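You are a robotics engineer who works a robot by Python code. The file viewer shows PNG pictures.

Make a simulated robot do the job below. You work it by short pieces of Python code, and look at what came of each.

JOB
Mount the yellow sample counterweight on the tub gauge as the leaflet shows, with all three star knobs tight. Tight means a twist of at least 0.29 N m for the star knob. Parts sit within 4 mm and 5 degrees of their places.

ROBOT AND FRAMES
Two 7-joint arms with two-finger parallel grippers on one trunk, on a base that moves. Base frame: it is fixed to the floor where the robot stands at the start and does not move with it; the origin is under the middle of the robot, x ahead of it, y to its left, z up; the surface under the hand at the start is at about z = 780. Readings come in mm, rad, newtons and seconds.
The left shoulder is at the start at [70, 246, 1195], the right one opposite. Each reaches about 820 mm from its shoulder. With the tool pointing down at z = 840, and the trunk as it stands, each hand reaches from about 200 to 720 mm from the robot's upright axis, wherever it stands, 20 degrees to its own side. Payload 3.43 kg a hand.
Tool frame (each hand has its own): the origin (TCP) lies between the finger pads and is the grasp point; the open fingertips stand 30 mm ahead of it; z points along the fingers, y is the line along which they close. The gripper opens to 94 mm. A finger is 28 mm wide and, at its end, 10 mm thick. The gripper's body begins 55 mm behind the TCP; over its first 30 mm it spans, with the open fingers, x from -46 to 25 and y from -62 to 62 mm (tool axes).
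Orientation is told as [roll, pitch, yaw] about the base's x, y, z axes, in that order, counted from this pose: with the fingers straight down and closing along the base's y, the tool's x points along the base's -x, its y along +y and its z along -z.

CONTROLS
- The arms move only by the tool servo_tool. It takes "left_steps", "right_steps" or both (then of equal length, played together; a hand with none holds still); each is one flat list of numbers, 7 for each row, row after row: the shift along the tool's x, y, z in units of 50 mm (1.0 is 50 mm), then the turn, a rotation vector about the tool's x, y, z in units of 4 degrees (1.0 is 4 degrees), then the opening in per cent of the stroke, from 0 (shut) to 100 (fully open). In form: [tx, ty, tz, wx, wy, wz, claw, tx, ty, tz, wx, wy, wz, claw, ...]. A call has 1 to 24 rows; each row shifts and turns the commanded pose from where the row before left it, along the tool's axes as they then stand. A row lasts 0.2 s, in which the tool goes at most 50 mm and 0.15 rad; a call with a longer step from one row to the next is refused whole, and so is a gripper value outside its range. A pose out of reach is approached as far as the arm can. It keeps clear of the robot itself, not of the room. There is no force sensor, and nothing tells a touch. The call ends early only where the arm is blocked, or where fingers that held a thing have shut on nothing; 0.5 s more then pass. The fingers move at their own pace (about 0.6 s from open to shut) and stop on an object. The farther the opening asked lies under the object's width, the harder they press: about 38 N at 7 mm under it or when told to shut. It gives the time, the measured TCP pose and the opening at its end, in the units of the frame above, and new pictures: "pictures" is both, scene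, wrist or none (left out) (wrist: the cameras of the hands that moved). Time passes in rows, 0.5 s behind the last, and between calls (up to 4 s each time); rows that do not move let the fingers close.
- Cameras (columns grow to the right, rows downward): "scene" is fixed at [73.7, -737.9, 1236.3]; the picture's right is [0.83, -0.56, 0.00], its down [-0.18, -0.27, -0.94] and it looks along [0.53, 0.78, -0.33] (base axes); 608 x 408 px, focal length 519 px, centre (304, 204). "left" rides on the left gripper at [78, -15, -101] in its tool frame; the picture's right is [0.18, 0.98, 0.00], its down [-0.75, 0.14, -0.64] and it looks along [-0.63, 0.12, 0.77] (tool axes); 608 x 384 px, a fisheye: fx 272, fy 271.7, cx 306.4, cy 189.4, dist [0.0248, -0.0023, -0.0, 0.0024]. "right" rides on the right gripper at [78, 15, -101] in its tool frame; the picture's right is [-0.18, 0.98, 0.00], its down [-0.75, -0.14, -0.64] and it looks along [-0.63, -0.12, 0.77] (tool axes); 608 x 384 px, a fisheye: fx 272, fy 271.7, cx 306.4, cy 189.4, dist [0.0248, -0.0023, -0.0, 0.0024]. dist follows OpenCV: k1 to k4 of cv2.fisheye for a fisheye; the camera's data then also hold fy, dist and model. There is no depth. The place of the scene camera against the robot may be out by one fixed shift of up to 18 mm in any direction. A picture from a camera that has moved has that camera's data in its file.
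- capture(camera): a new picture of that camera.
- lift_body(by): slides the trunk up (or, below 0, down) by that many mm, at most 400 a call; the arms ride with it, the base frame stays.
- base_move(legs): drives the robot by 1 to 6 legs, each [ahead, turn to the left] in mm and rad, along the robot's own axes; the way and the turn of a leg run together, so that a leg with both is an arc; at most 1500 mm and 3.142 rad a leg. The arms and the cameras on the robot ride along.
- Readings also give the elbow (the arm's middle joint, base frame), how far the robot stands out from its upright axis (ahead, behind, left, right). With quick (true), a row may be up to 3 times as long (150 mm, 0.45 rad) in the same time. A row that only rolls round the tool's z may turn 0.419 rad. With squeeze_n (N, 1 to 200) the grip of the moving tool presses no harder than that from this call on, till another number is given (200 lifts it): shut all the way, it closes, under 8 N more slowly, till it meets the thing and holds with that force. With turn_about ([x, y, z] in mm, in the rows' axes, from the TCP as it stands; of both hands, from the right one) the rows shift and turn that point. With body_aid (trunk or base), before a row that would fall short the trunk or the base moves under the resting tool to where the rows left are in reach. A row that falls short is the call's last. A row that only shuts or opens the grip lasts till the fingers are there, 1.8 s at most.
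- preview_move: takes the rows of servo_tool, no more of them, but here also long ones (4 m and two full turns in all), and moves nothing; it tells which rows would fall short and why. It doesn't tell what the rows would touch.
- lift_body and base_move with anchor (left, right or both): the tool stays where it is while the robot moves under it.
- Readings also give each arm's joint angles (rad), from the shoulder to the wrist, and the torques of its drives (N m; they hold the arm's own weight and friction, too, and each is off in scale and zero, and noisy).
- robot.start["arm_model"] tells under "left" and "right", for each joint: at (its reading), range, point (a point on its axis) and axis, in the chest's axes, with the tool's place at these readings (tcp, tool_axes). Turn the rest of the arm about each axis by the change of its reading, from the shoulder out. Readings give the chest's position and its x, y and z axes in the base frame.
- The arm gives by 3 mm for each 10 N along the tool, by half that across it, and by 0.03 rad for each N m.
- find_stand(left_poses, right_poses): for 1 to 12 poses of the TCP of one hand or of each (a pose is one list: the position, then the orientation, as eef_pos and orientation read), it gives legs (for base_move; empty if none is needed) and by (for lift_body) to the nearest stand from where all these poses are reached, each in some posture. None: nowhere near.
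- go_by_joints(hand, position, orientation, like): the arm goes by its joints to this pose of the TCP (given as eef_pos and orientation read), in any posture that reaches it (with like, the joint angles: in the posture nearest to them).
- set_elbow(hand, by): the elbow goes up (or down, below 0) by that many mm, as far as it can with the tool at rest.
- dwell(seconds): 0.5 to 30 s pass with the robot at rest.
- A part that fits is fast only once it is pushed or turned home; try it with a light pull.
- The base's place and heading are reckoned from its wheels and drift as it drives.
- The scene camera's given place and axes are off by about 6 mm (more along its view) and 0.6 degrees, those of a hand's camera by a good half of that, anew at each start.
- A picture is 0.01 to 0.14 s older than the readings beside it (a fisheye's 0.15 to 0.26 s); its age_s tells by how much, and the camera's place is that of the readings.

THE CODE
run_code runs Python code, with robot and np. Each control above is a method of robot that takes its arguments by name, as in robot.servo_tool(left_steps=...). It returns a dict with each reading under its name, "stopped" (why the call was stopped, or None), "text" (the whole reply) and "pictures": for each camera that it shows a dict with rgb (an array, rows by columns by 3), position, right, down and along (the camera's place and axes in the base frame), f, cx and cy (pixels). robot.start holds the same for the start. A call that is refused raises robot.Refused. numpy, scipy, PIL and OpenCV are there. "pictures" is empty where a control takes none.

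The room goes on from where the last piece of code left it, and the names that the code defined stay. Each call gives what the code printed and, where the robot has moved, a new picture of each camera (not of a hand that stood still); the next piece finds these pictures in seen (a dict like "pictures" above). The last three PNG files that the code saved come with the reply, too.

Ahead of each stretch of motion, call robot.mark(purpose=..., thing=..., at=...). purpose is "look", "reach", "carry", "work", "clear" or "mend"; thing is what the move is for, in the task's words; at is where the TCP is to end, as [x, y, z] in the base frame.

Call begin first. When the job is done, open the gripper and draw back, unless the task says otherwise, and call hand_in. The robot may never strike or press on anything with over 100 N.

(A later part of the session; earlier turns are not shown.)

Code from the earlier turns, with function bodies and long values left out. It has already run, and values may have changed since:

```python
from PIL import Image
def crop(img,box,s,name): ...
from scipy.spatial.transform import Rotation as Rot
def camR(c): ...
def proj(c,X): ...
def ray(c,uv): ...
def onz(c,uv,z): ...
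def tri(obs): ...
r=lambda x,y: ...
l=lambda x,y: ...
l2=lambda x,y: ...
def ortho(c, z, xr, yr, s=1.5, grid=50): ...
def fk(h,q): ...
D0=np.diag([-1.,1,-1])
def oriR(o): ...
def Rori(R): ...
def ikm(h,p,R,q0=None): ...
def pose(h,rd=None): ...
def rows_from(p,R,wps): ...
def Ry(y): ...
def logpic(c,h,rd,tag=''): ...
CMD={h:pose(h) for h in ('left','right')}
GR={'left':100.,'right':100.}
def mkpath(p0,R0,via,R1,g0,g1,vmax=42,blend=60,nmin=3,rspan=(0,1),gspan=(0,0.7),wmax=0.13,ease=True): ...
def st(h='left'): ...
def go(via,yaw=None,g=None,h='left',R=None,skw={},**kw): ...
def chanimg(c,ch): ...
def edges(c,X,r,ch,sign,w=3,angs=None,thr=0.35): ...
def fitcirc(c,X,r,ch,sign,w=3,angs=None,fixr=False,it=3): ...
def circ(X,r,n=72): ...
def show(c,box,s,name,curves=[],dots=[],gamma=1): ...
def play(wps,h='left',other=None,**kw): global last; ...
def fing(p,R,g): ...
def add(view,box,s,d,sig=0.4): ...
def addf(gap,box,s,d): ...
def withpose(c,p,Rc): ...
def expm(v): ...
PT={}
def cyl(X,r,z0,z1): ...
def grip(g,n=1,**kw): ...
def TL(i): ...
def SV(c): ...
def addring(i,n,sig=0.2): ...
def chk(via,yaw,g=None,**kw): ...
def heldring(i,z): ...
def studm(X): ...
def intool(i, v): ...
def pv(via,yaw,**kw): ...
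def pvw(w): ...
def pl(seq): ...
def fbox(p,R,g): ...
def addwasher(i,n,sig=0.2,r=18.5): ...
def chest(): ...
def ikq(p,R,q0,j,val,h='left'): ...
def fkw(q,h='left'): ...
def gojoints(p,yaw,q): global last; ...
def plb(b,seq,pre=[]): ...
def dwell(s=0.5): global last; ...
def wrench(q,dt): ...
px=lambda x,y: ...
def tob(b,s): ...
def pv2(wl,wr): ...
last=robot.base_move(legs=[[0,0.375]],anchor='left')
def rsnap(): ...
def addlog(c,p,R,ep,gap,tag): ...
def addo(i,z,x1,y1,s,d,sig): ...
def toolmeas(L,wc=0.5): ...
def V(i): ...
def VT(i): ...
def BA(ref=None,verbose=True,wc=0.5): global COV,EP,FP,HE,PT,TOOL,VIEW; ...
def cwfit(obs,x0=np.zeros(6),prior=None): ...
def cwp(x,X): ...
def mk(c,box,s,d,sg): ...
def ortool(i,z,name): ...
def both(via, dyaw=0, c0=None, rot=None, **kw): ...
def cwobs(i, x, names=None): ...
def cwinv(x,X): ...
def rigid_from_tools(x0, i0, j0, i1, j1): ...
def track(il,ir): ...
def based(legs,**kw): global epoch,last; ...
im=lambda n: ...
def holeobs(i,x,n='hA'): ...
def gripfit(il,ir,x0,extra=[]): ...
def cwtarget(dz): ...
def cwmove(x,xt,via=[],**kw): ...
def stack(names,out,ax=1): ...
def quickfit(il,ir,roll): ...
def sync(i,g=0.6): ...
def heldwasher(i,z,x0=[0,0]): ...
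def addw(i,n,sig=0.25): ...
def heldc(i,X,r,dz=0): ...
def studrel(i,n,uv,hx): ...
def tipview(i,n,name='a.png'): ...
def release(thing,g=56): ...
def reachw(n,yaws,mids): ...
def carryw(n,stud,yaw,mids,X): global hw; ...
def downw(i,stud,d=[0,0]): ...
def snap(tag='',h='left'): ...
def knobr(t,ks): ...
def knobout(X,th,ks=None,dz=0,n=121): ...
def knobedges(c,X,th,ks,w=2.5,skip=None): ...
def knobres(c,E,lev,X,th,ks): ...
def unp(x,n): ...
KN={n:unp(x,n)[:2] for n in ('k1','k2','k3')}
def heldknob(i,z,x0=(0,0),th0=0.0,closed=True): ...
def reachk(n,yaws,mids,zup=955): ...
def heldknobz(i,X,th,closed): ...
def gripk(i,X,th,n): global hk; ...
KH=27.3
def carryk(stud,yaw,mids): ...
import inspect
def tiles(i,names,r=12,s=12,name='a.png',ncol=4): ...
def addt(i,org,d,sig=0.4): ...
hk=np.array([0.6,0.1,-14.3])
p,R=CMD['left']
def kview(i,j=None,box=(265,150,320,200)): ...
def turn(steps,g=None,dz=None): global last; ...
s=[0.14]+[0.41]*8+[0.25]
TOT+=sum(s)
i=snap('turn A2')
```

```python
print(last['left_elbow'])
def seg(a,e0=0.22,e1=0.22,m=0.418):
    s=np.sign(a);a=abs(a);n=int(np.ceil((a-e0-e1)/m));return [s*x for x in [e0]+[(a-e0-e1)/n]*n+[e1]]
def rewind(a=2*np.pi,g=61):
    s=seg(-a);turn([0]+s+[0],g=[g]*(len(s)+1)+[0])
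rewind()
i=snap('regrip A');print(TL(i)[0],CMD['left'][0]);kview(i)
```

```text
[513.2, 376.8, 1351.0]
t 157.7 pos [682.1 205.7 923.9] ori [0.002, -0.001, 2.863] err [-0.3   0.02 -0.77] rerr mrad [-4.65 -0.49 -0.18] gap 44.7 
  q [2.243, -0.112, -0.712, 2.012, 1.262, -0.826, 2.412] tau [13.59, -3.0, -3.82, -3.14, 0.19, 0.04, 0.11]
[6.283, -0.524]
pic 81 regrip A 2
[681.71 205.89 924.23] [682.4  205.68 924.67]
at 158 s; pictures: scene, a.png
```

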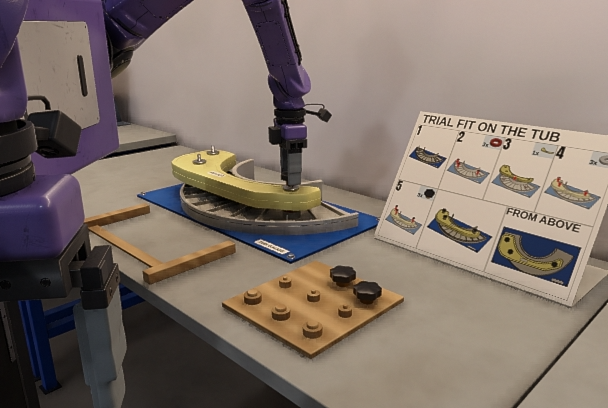

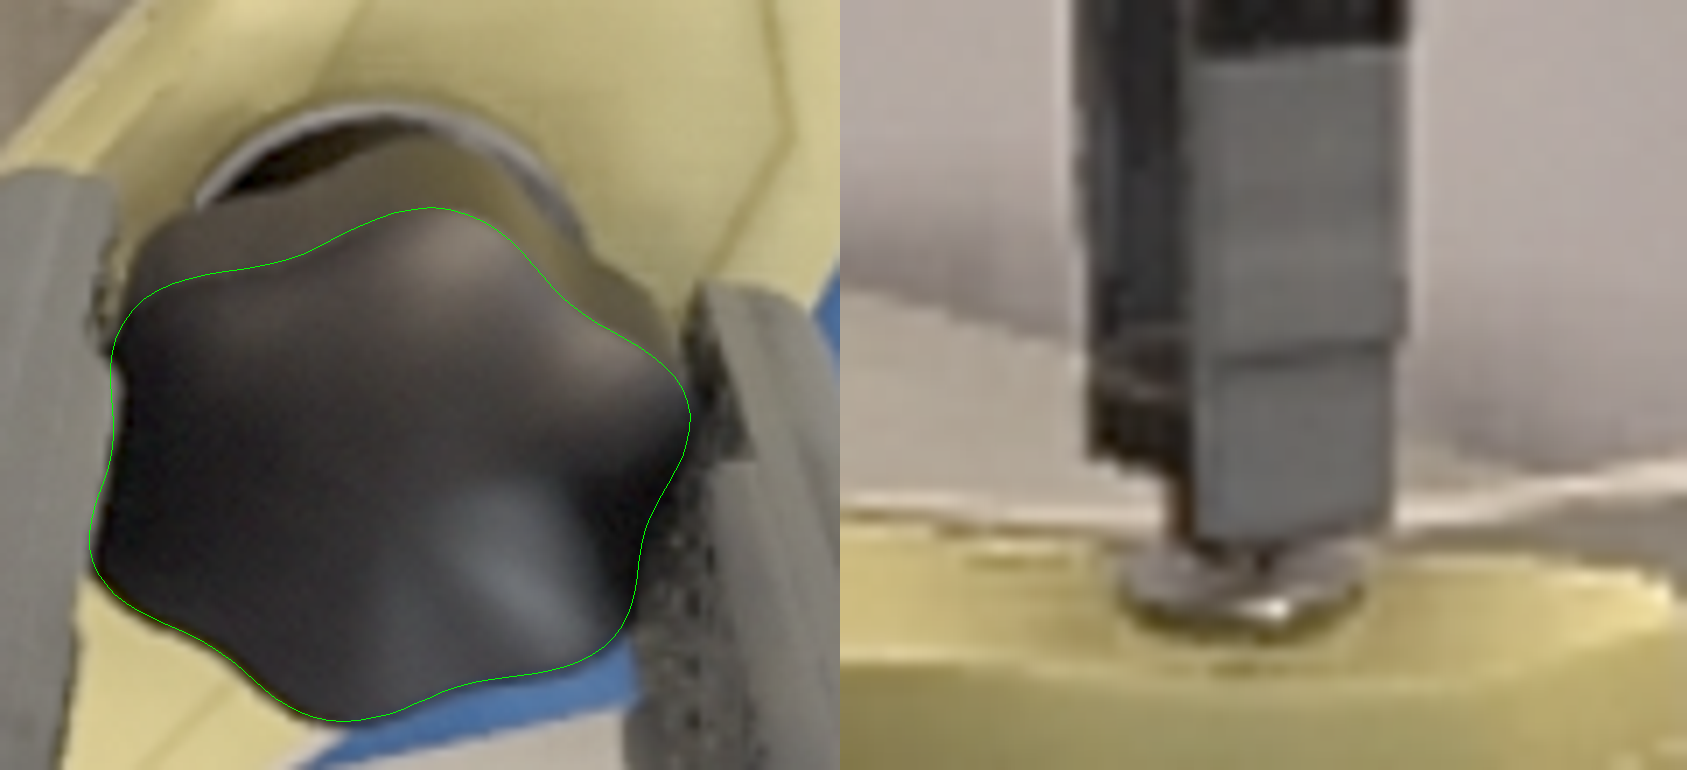

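```python
def stroke(a=2*np.pi,dz=1.5,e1=0.3):
    global TOT
    s=seg(a,0.14,e1);turn(s,dz=[dz]+[0]*(len(s)-1));TOT+=a
stroke(e1=0.4)
i=snap('turn A3');print(TOT,TL(i)[0],CMD['left'][0]);kview(i)
```

```text
t 161.5 pos [681.9 206.2 922.4] ori [0.0, 0.002, 2.866] err [-0.49  0.52 -0.77] rerr mrad [-3.54 -3.93  2.81] gap 44.7 
  q [2.81, 0.874, -0.33, 2.014, -0.855, -0.838, -2.304] tau [10.06, -10.17, 6.12, -3.42, 0.09, 0.05, 0.08]
[0.873, -6.283]
pic 82 turn A3 2
12.553185307179586 [681.66 206.07 922.27] [682.39 205.68 923.17]
at 162 s; pictures: scene, a.png
```

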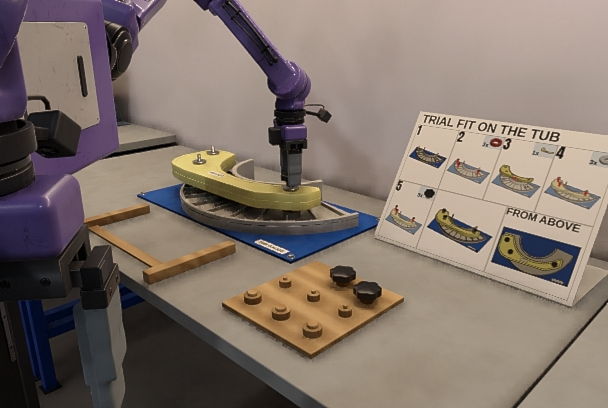

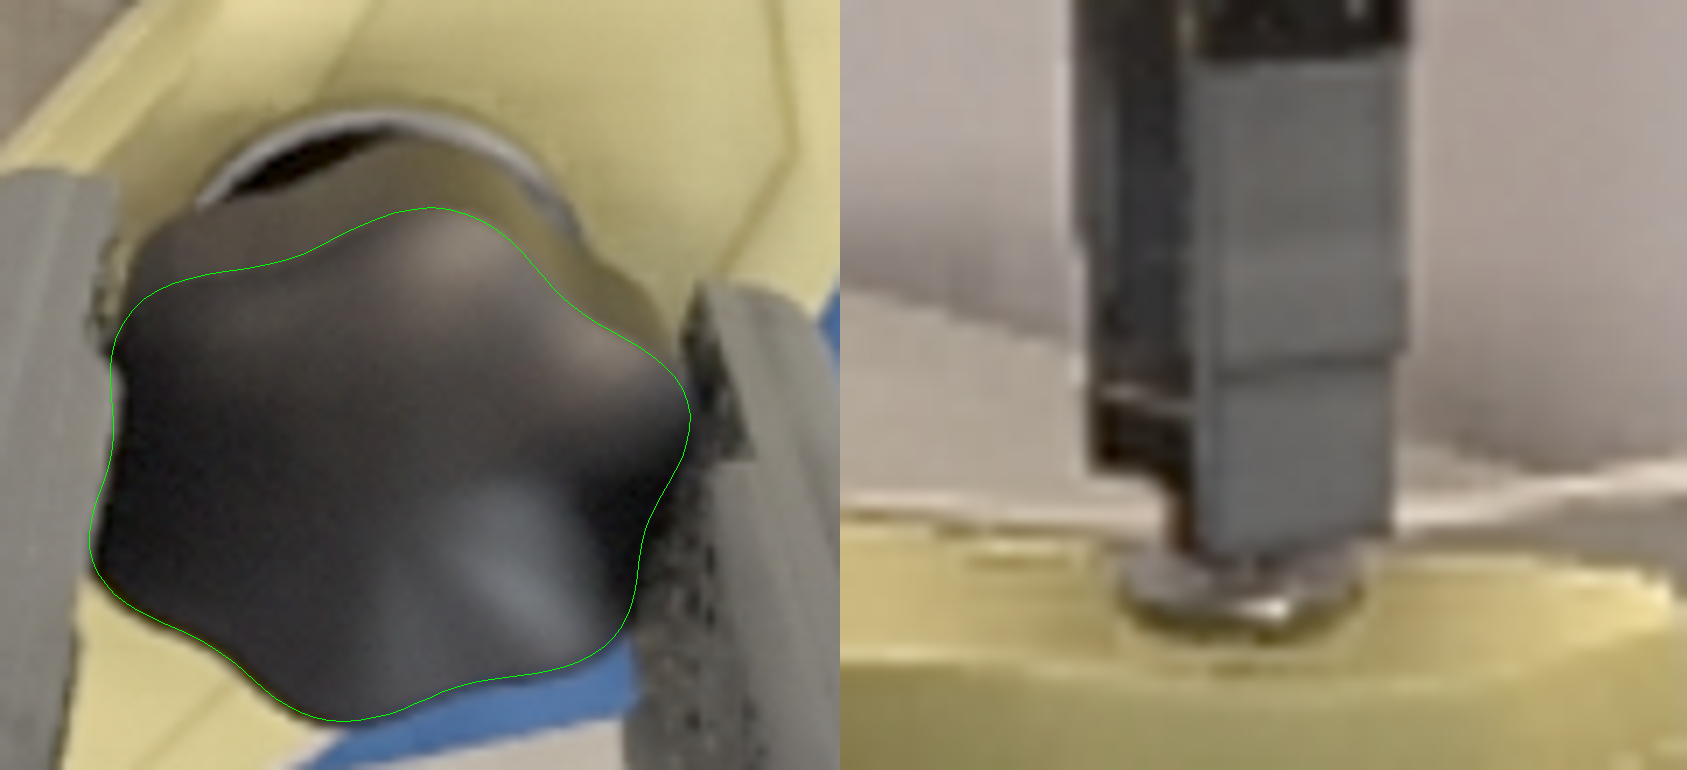

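```python
rewind();stroke(5.0)
i=snap('turn A4');print(TOT,TL(i)[0],CMD['left'][0])
def savg(n=6):
    cs=[robot.capture(camera='scene')['pictures']['scene'] for k in range(n)]
    c=dict(cs[0]);c['rgb']=np.mean([np.asarray(x['rgb']) for x in cs],0).astype(np.uint8);return SV(c)
kview(i)
show(savg(),(275,165,307,197),28,'c.png',gamma=.7)
```

```text
t 166.5 pos [682.  206.1 922.3] ori [-0.005, 0.0, 2.866] err [-0.39  0.42 -0.87] rerr mrad [ 1.81 -3.37  2.81] gap 44.7 
  q [2.244, -0.11, -0.705, 2.012, 1.248, -0.815, 2.426] tau [13.74, -4.03, -3.65, -2.74, 0.25, 0.09, 0.2]
[6.283, -0.524]
t 169.7 pos [681.8 204.2 920.7] ori [-0.002, 0.007, -2.134] err [-0.59 -1.49 -0.97] rerr mrad [ 3.99 -4.06  2.81] gap 44.7 
  q [2.655, 0.578, -0.386, 2.014, -0.452, -0.59, -1.396] tau [11.03, -8.02, 3.55, -3.73, 0.18, 0.22, 0.1]
[2.094, -5.585]
pic 83 turn A4 2
17.553185307179586 [681.12 204.09 920.74] [682.39 205.69 921.67]
at 170 s; pictures: scene, left, a.png, c.png
```

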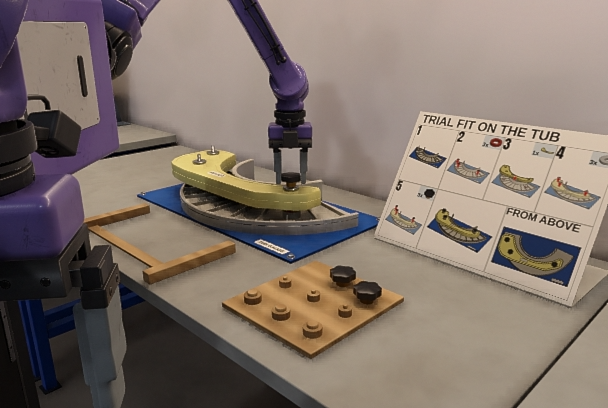

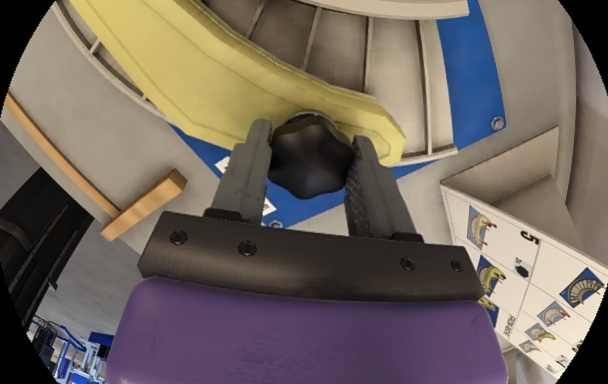

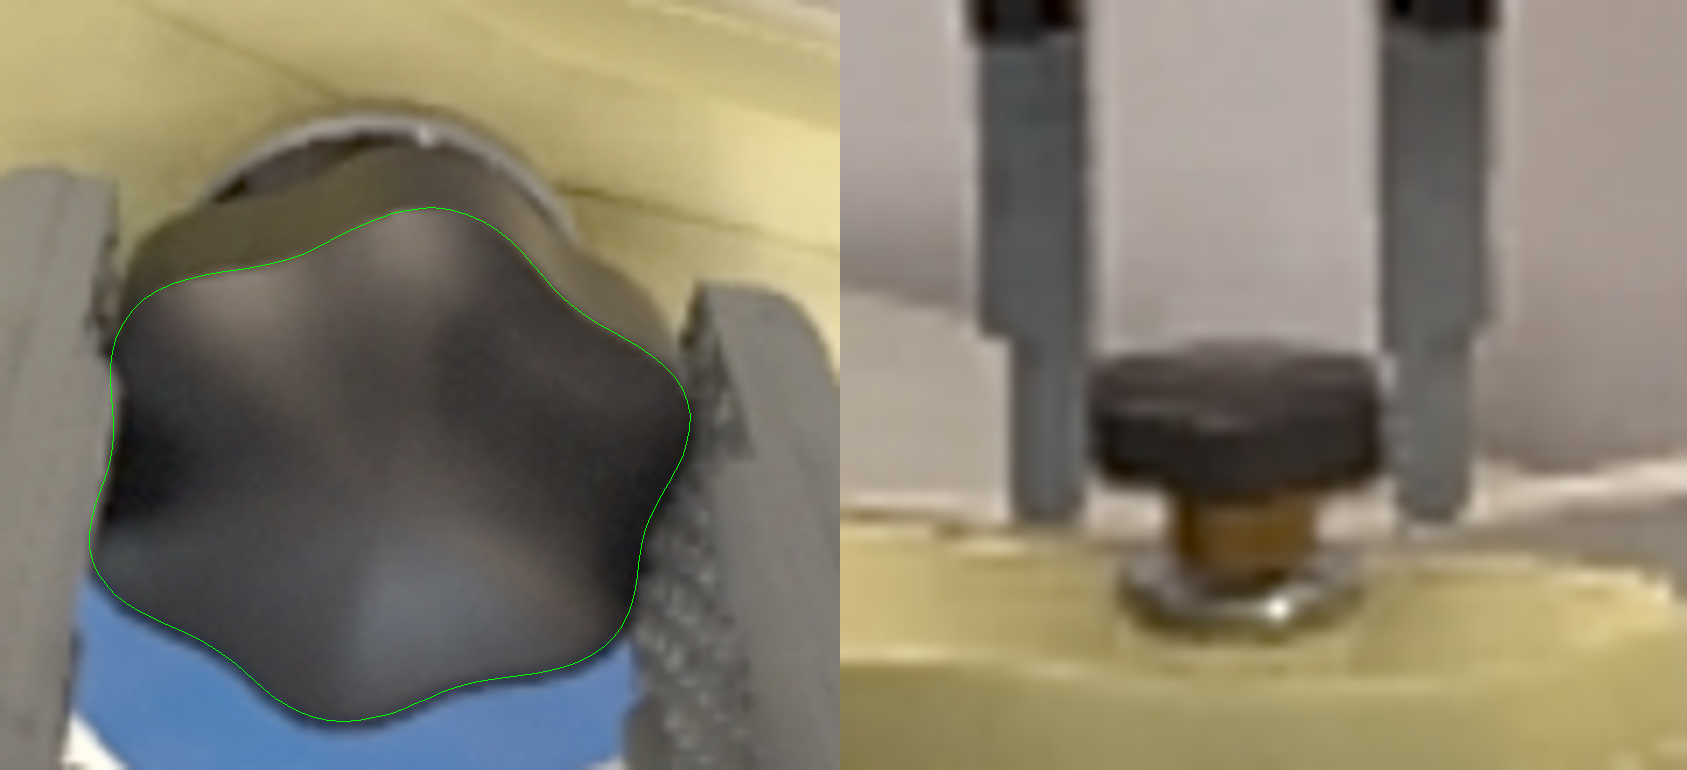

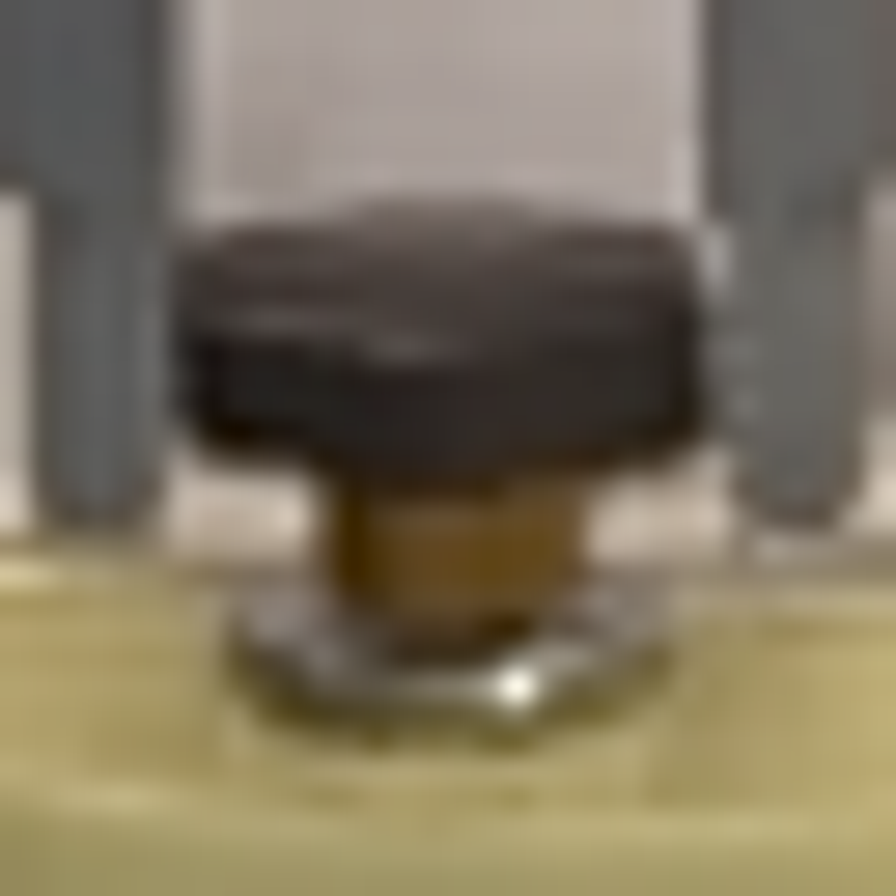

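```python
def turn(steps,g=None,dz=None,**kw):
    global last
    g=GR['left'] if g is None else g
    gs=[g]*len(steps) if np.isscalar(g) else g
    dz=[0]*len(steps) if dz is None else dz
    rows=[]
    for a,gg,z in zip(steps,gs,dz): rows+=[0.,0.,float(z)/50,0.,0.,float(np.degrees(a)/4),float(gg)]
    last=robot.servo_tool(left_steps=rows,**kw)
    p,R=CMD['left'];CMD['left']=(p+R@[0,0,sum(dz)],R@expm([0,0,sum(steps)]));GR['left']=gs[-1]
    extra=[k for k in last if k not in robot.start and 'allow a turn' not in k]
    if last['stopped'] or extra: print('!!',last['stopped'],{k:last[k] for k in extra})
    print('t',last['time_s'],'turn %.2f'%sum(steps),'err',pose('left')[0]-CMD['left'][0],'lag %.1f'%lag(),'tau7',tau7(),'gap',last['left_finger_gap'],'q7',last['left_joint angles'][6],last.get("left joints allow a turn about the tool's z of"))
    if last['stopped']: raise RuntimeError('stopped')
def lag(): return 1000*Rot.from_matrix(pose('left')[1]@CMD['left'][1].T).as_rotvec()[2]
def tau7(): return last['left_joint torques'][6]
def rewind(a=2*np.pi,g=61,**kw):
    s=seg(-a);turn([0]+s+[0],g=[g]*(len(s)+1)+[0],**kw)
def loaded(): return tau7()<-0.1 or lag()>18
s=[0.2,0.36,0.36,0.363];turn(s);TOT+=sum(s)
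if not loaded():
    rewind(squeeze_n=20)
    for a,dz in ((3.14,1.0),(1.86,0.3)):
        stroke(a,dz)
        if loaded(): break
i=snap('turn A5');print(TOT,TL(i)[0],CMD['left'][0]);kview(i)
show(savg(),(275,165,307,197),28,'c.png',gamma=.7)
```

```text
t 171.0 turn 1.28 err [-0.59 -1.39 -1.17] lag -0.4 tau7 0.05 gap 44.7 q7 -2.314 [0.873, -6.283]
t 176.3 turn -6.28 err [-0.79 -1.39 -1.27] lag 1.6 tau7 0.12 gap 45.4 q7 2.416 [6.283, -0.524]
t 178.7 turn 3.14 err [-1.19 -0.29  0.03] lag 0.6 tau7 -0.05 gap 45.4 q7 -0.232 [4.014, -3.665]
t 180.4 turn 1.86 err [-1.69 -0.39 -0.07] lag 3.6 tau7 0.11 gap 45.4 q7 -1.442 [2.094, -5.585]
pic 84 turn A5 2
23.836185307179587 [680.92 205.   920.62] [682.39 205.69 920.37]
at 180 s; pictures: scene, a.png, c.png
```

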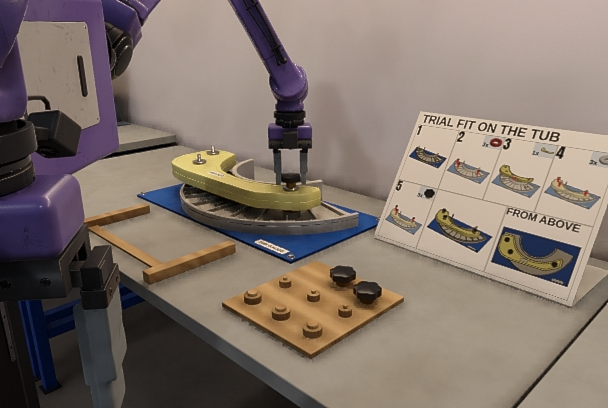

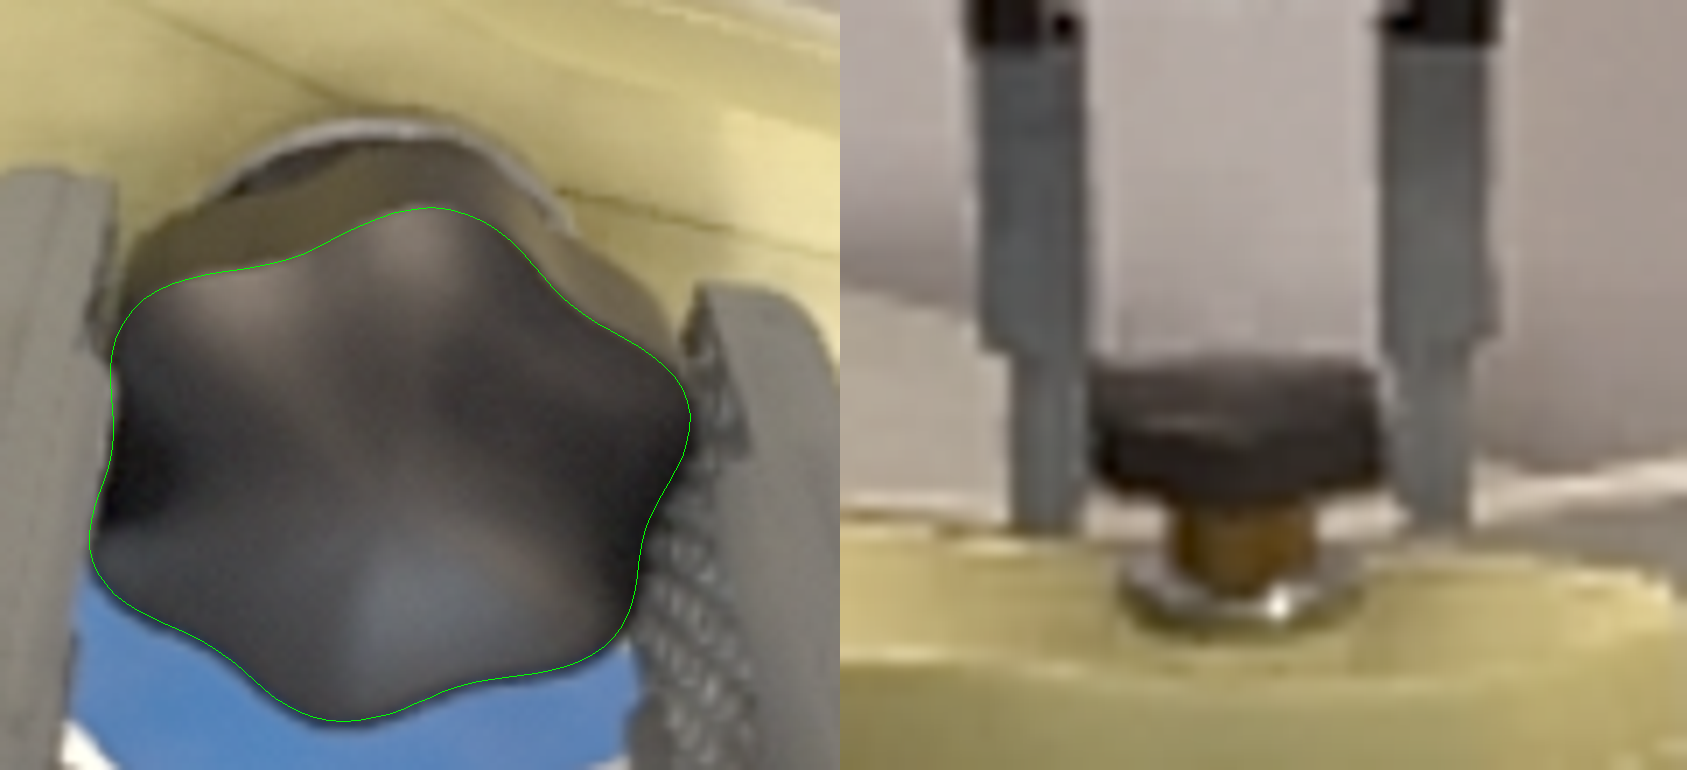

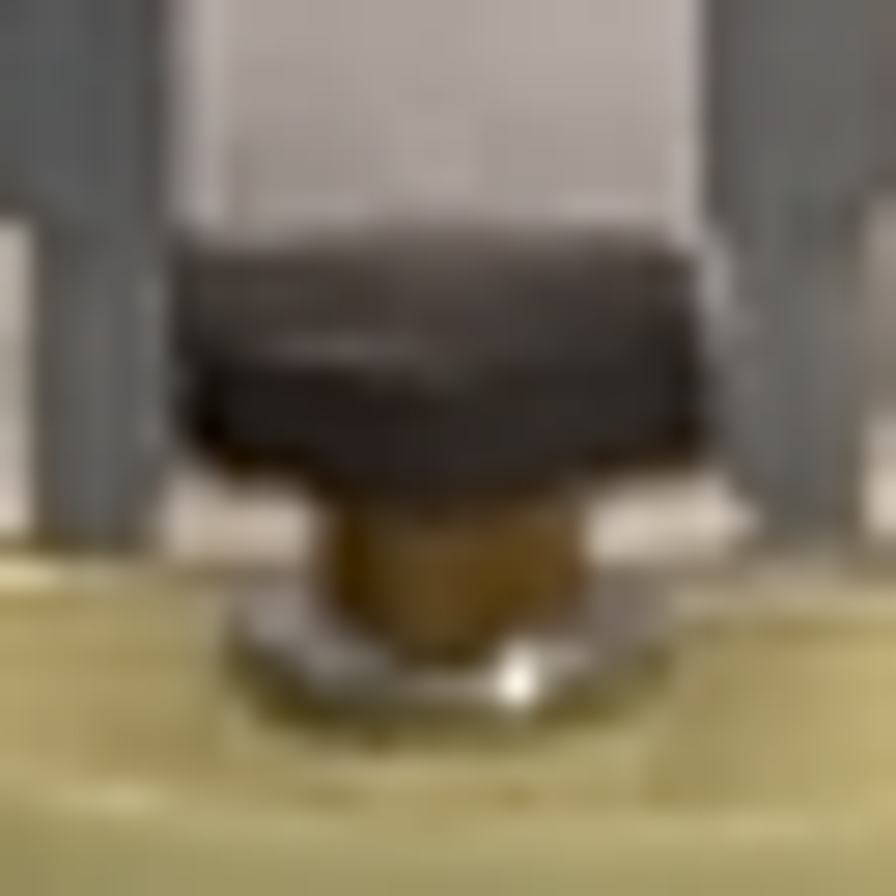

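```python
def creep(total,n):
    global TOT
    for k in range(n):
        a=total/n;m=int(np.ceil(a/0.418));turn([a/m]*m);TOT+=a
        if loaded(): return True
    return False
if not creep(1.283,1):
    rewind()
    creep(2*np.pi,6)
i=snap('turn A6');print(TOT,TL(i)[0],CMD['left'][0]);kview(i)
```

```text
t 181.7 turn 1.28 err [-1.89 -0.89 -0.67] lag -1.6 tau7 0.04 gap 45.4 q7 -2.327 [0.873, -6.283]
t 186.8 turn -6.28 err [-1.49 -0.99 -0.57] lag -0.6 tau7 0.13 gap 45.4 q7 2.41 [6.283, -0.524]
t 188.1 turn 1.05 err [-1.59 -0.99 -0.87] lag -0.4 tau7 0.01 gap 45.1 q7 1.417 [6.109, -1.571]
t 189.9 turn 1.05 err [-1.39 -0.69 -0.77] lag 3.8 tau7 -0.09 gap 44.5 q7 0.508 [5.061, -2.618]
t 191.2 turn 1.05 err [ 0.31 -0.59 -0.77] lag 15.0 tau7 -0.45 gap 45.3 q7 -0.241 [4.014, -3.665]
pic 85 turn A6 2
28.260777960769378 [683.6  205.37 920.19] [682.39 205.69 920.37]
at 191 s; pictures: scene, left, a.png
```

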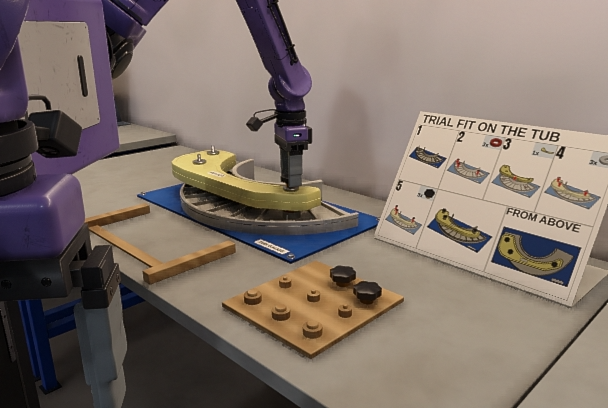

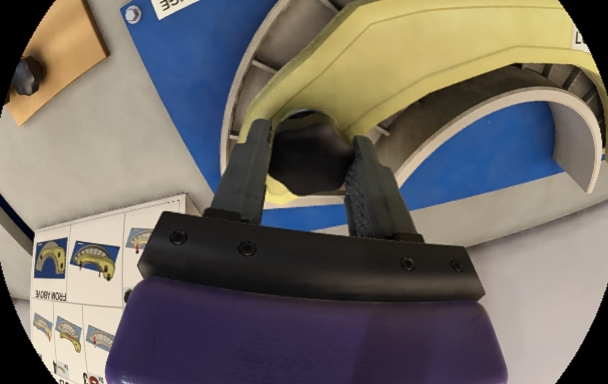

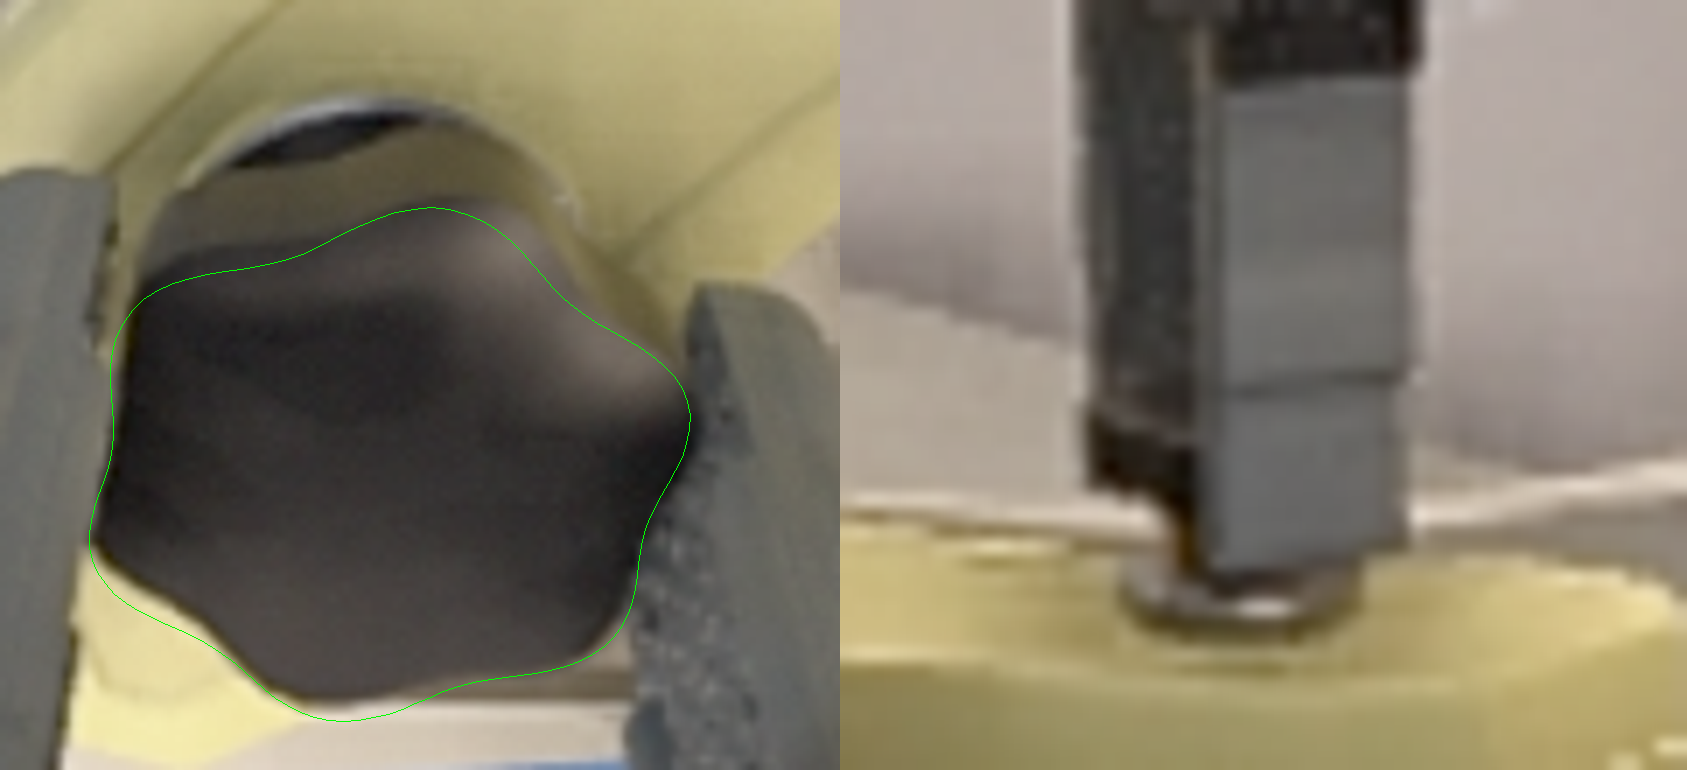

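```python
r=robot.capture(camera='left');print([k for k in r])
dwell(0.5);print(lag(),tau7())
for th0 in (-0.15,0.15):
    X,th,E=heldknob(85,-14,(-1.5,0),th0)
X,th,E=heldknob(85,-14,(-1.5,0),-0.15);heldknobz(85,X,th,True)
show(VT(85),(255,95,375,205),7,'a.png',curves=[knobout(X,th)],dots=[E],gamma=.6)
```

```text
['stopped', 'text', 'taken', 'pictures']
t 191.7 pos [682.7 205.1 919.6] ori [0.001, -0.002, -0.267] err [ 0.31 -0.59 -0.77] rerr mrad [-2.56 -4.21 11.03] gap 45.1 
  q [2.48, 0.251, -0.499, 2.009, 0.408, -0.527, -0.243] tau [11.81, -6.8, 0.13, -4.29, -0.17, -0.11, -0.2]
11.034000536479821 -0.2
knob 85 [-0.58  0.12] z -14 th -0.103 n 40 res 0.15
knob 85 [-0.58  0.13] z -14 th -0.103 n 40 res 0.14
knob 85 [-0.58  0.12] z -14 th -0.103 n 40 res 0.15
free z [ -2.27  -0.17 -11.95  -0.1 ]
at 192 s; pictures: scene, a.png
```

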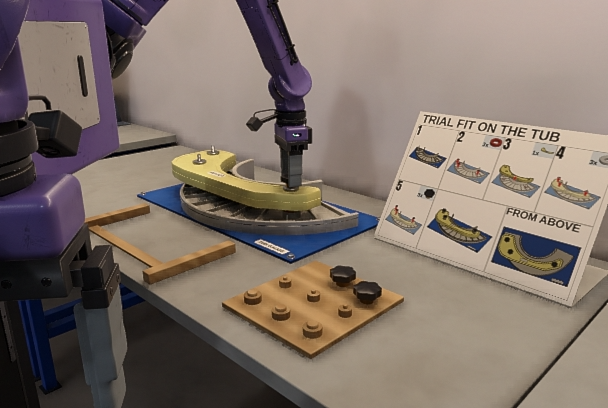

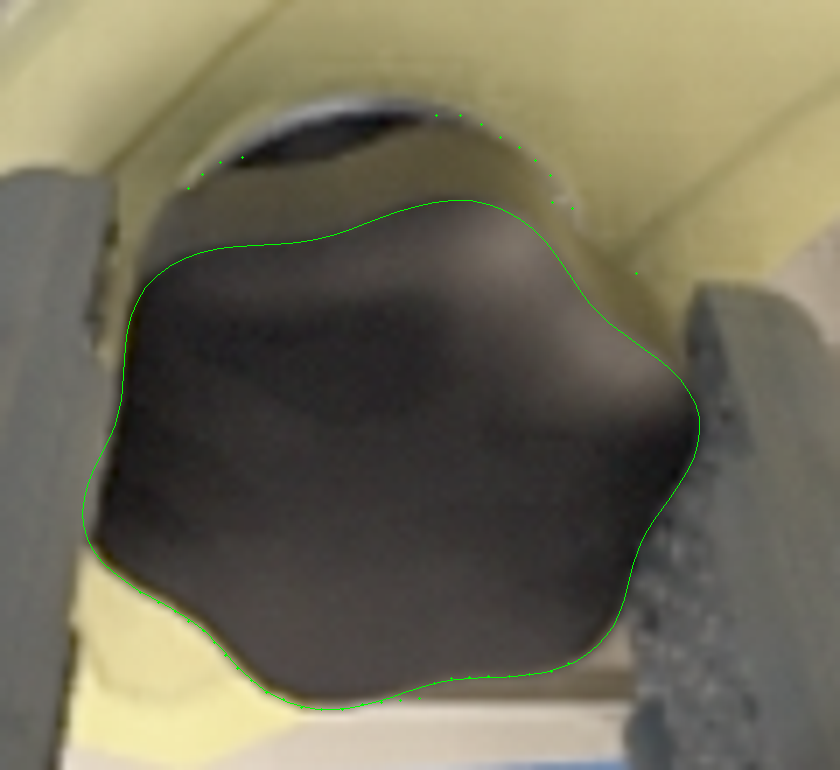

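```python
sc=savg(3)
show(sc,(100,60,420,260),4,'a.png',gamma=.8)
for uv in [(180,143),(330,187),(380,201)]: print(uv,onz(sc,uv,780)[0])
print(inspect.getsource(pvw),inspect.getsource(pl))
print(KN)
```

```text
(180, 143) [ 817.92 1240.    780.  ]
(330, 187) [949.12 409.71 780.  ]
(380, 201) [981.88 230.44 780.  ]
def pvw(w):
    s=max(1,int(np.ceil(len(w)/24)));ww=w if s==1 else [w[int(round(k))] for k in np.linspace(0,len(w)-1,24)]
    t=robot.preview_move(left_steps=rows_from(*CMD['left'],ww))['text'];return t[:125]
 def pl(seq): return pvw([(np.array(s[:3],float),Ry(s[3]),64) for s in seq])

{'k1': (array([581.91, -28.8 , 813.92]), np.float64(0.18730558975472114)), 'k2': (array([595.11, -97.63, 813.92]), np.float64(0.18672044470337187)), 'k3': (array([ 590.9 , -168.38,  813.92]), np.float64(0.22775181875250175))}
at 192 s; pictures: a.png
```

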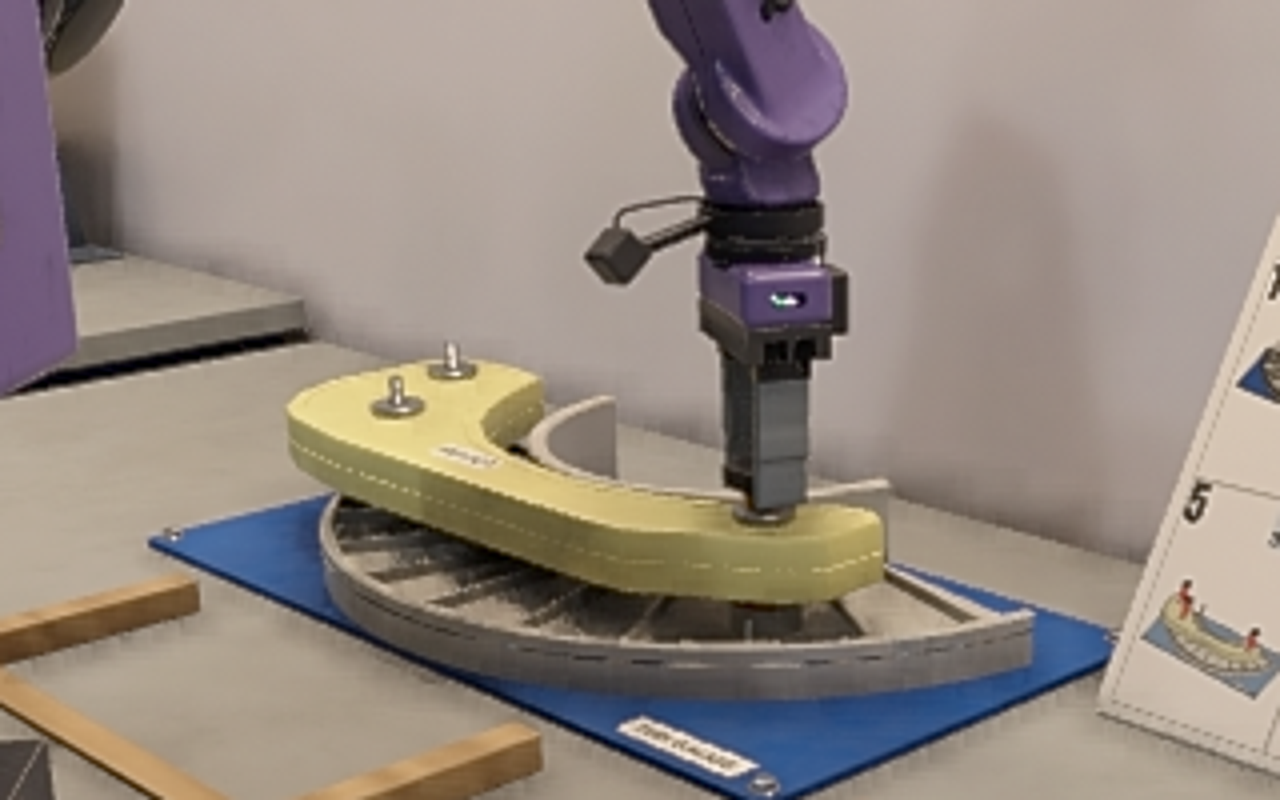

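```python
p=CMD['left'][0];robot.mark(purpose='clear',thing='star knob',at=[p[0],p[1],972]);grip(68,squeeze_n=200);i=snap('released A');sync(i,0.8)
kview(i)
i,X,th=reachk('k2',(1,0),[[640,50,950]],zup=975)
```

```text
t 192.9 pos [682.2 205.  919.6] ori [0.002, 0.001, -0.279] err [-0.19 -0.69 -0.77] rerr mrad [-0.8  -1.59 -0.97] gap 63.8 
  q [2.482, 0.255, -0.499, 2.009, 0.403, -0.525, -0.253] tau [12.8, -4.97, -0.32, -3.62, 0.1, 0.19, 0.11]
pic 86 released A 2
1.2339179958999695 16 every row is in reach
t 196.4 pos [594.5 -97.7 829.4] ori [0.002, -0.005, 1.228] err [-0.61 -0.07 -0.52] rerr mrad [ 5.38  0.22 -5.91] gap 63.8 
  q [2.068, -0.265, 0.014, 1.583, 0.382, -0.562, 2.079] tau [15.79, 2.12, -0.16, -4.35, 0.19, 0.2, 0.11]
pic 87 k2 down 2
[594.32 -97.46 829.11] [595.11 -97.63 829.92]
knob 87 [ 0.72 -0.46] z -15.2 th 0.011 n 86 res 0.24
at 196 s; pictures: scene, left, a.png, b.png
```

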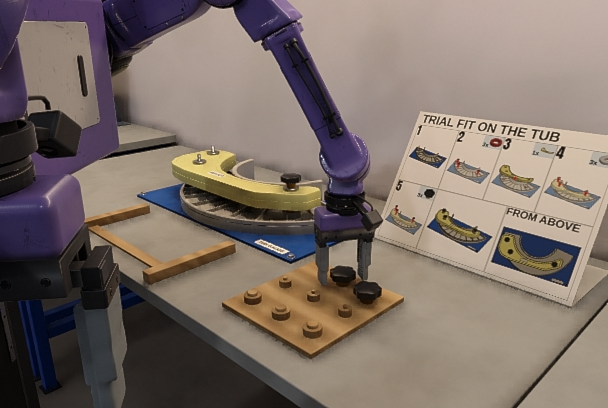

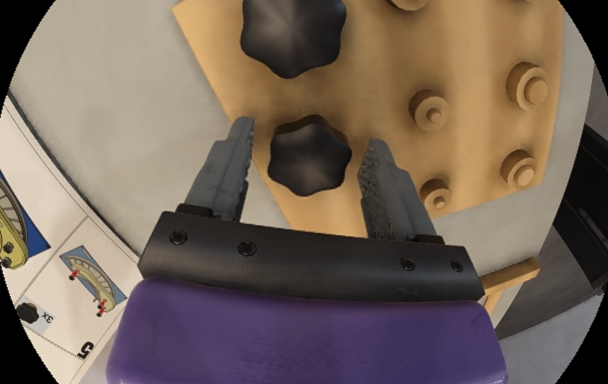

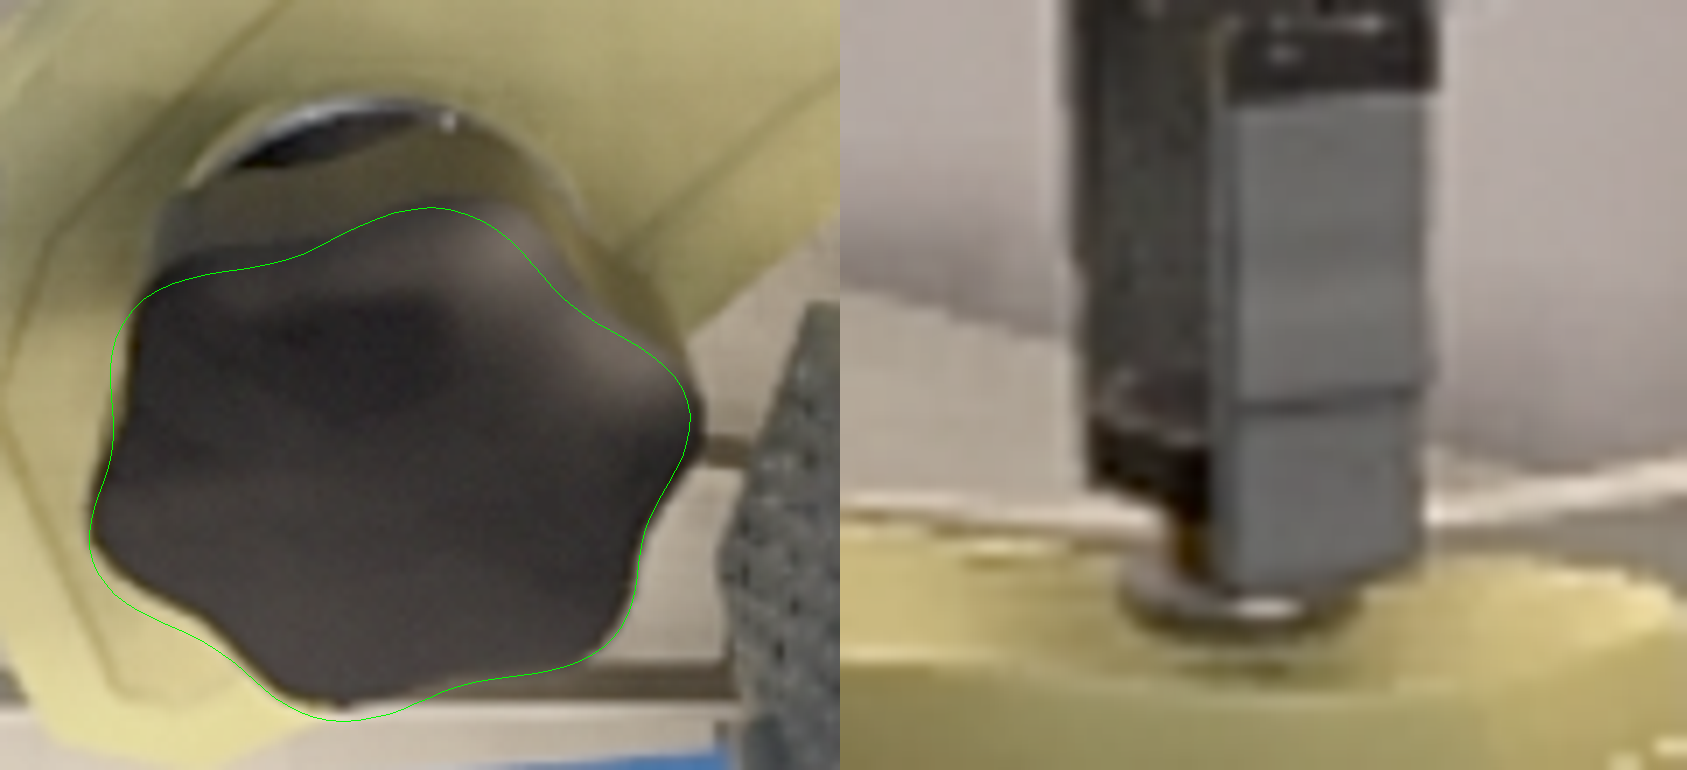

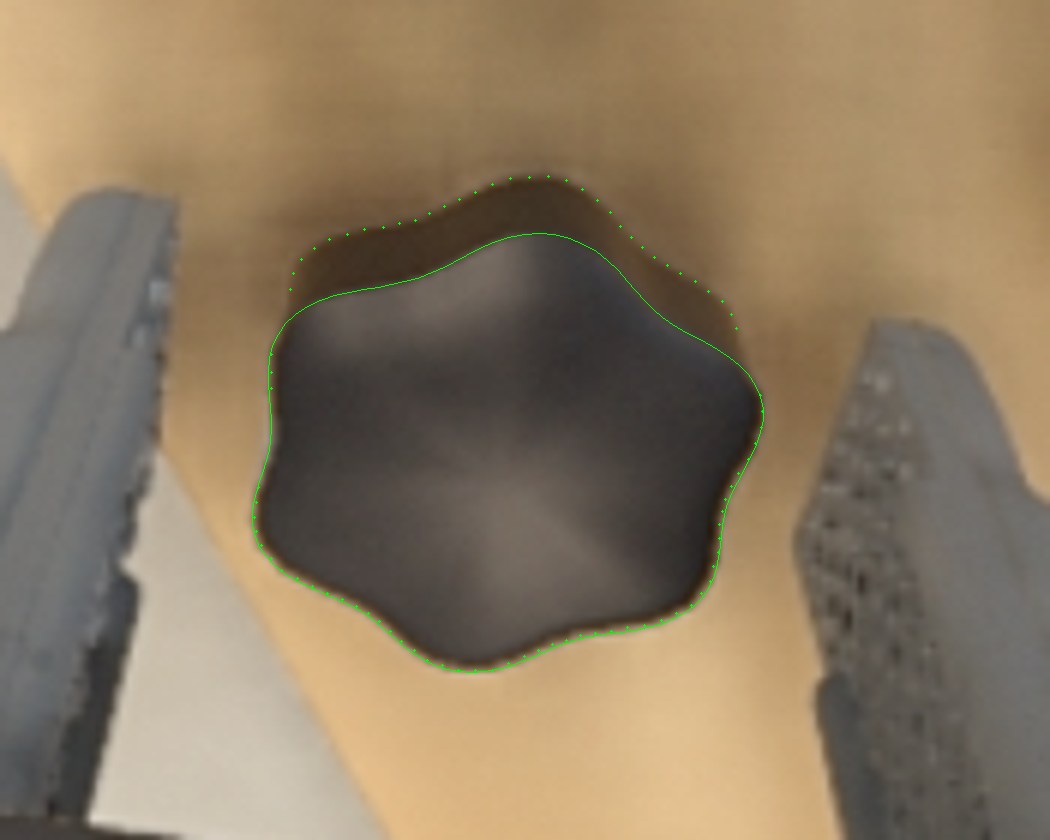

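```python
gripk(i,X,th,'k2');print(hk)
p,R=CMD['left']
for yaw in (4.15,3.95,3.75):
    tg=PT['C']-Ry(yaw)@D0@hk+[0,0,KH]
    w=mkpath(p,R,[[p[0],p[1],890]]+[[615,40,965],[650,340,988]]+[tg+[0,0,38]],Ry(yaw),0,0,vmax=49,rspan=(0.03,1),blend=35,wmax=0.149)+[(tg+[0,0,-20],Ry(yaw),0)]
    print(yaw,len(w),pvw(w))
```

```text
free z [  1.51  -0.25 -16.44   0.01]
t 197.4 pos [594.8 -97.2 829.1] ori [-0.001, -0.003, 1.243] err [-0.54 -0.61 -0.34] rerr mrad [ 0.76 -2.23 -0.13] gap 44.9 
  q [2.07, -0.267, 0.012, 1.588, 0.387, -0.552, 2.084] tau [16.17, 1.75, 0.07, -4.48, 0.19, 0.1, 0.12]
pic 88 k2 gripped 2
knob 88 [2.39 0.18] z -15.6 th 0.0 n 51 res 0.32
free z [  1.15  -0.01 -13.92   0.  ]
[  2.39   0.18 -15.6 ]
4.15 24 left hand would fall short: row 21, 22, 23, 24 (row 21: joint 7 at its end (1 is at the shoulder); short by 17.0 mm and 0.07 
3.95 22 left hand would fall short: row 21, 22 (row 21: joint 7 at its end (1 is at the shoulder); short by 8.0 mm and 0.035 rad; ano
3.75 21 every row is in reach
at 197 s; pictures: scene, left, b.png
```

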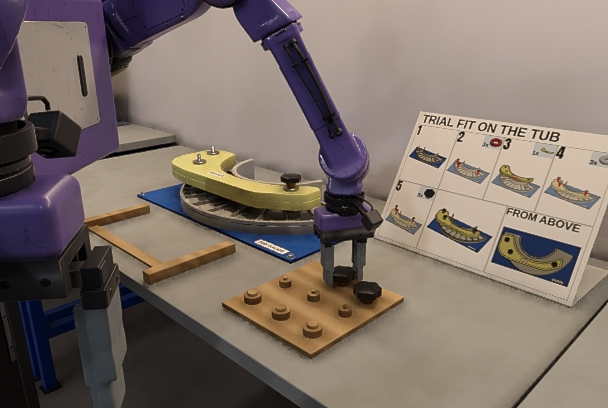

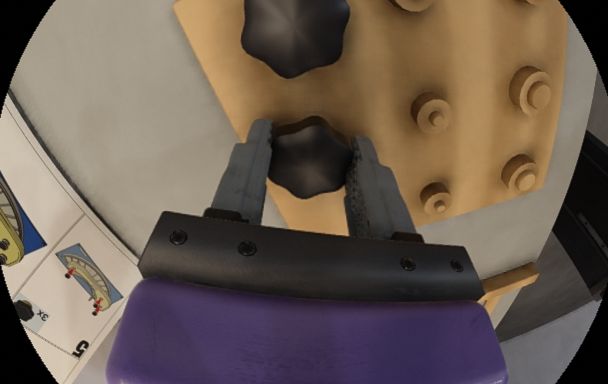

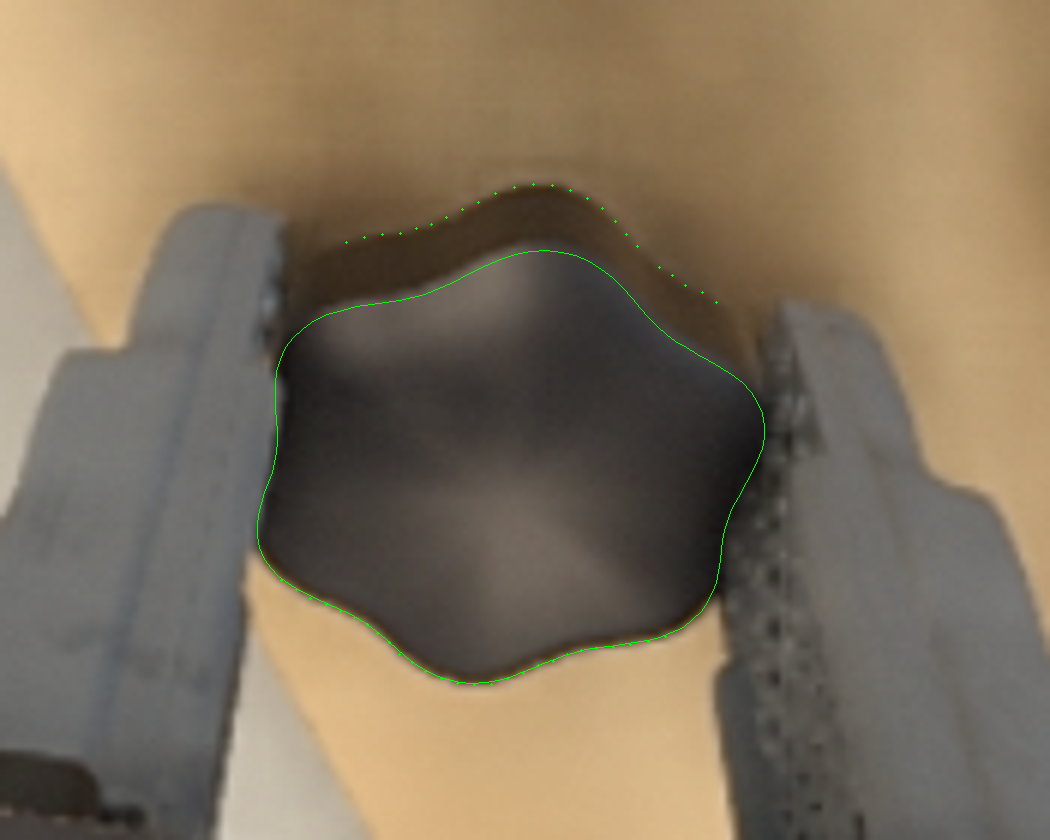

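```python
hk=np.array([1.7,0.1,-14.7])
i=carryk('C',3.7,[[615,40,965],[650,340,988]])
org=tiles(i,['B','wall','wall2','g4','g5','pl2','pl3','C'],name='b.png')
```

```text
21 every row is in reach
t 202.1 pos [687.4 630.2 974.1] ori [0.005, 0.0, -2.584] err [ 0.57  0.77 -1.48] rerr mrad [-4.24 -2.65 -0.81] gap 44.9 
  q [2.539, 0.899, -1.388, 1.248, 0.878, -1.182, 2.939] tau [2.79, -15.66, -2.73, -6.17, 0.26, -0.01, 0.13]
[6.109, -0.175]
pic 89 knob above C 2
[686.54 630.58 973.28]
knob 89 [1.72 0.11] z -14.7 th 0.002 n 54 res 0.12
free z [  1.28   0.01 -14.02   0.  ]
pred [651.93 585.23]
B [139. 140.]
wall [431. 149.]
wall2 [716. 142.]
g4 [1012.  142.]
g5 [140. 427.]
pl2 [431. 436.]
pl3 [715. 433.]
C [1012.  429.]
at 202 s; pictures: scene, left, a.png, b.png
```

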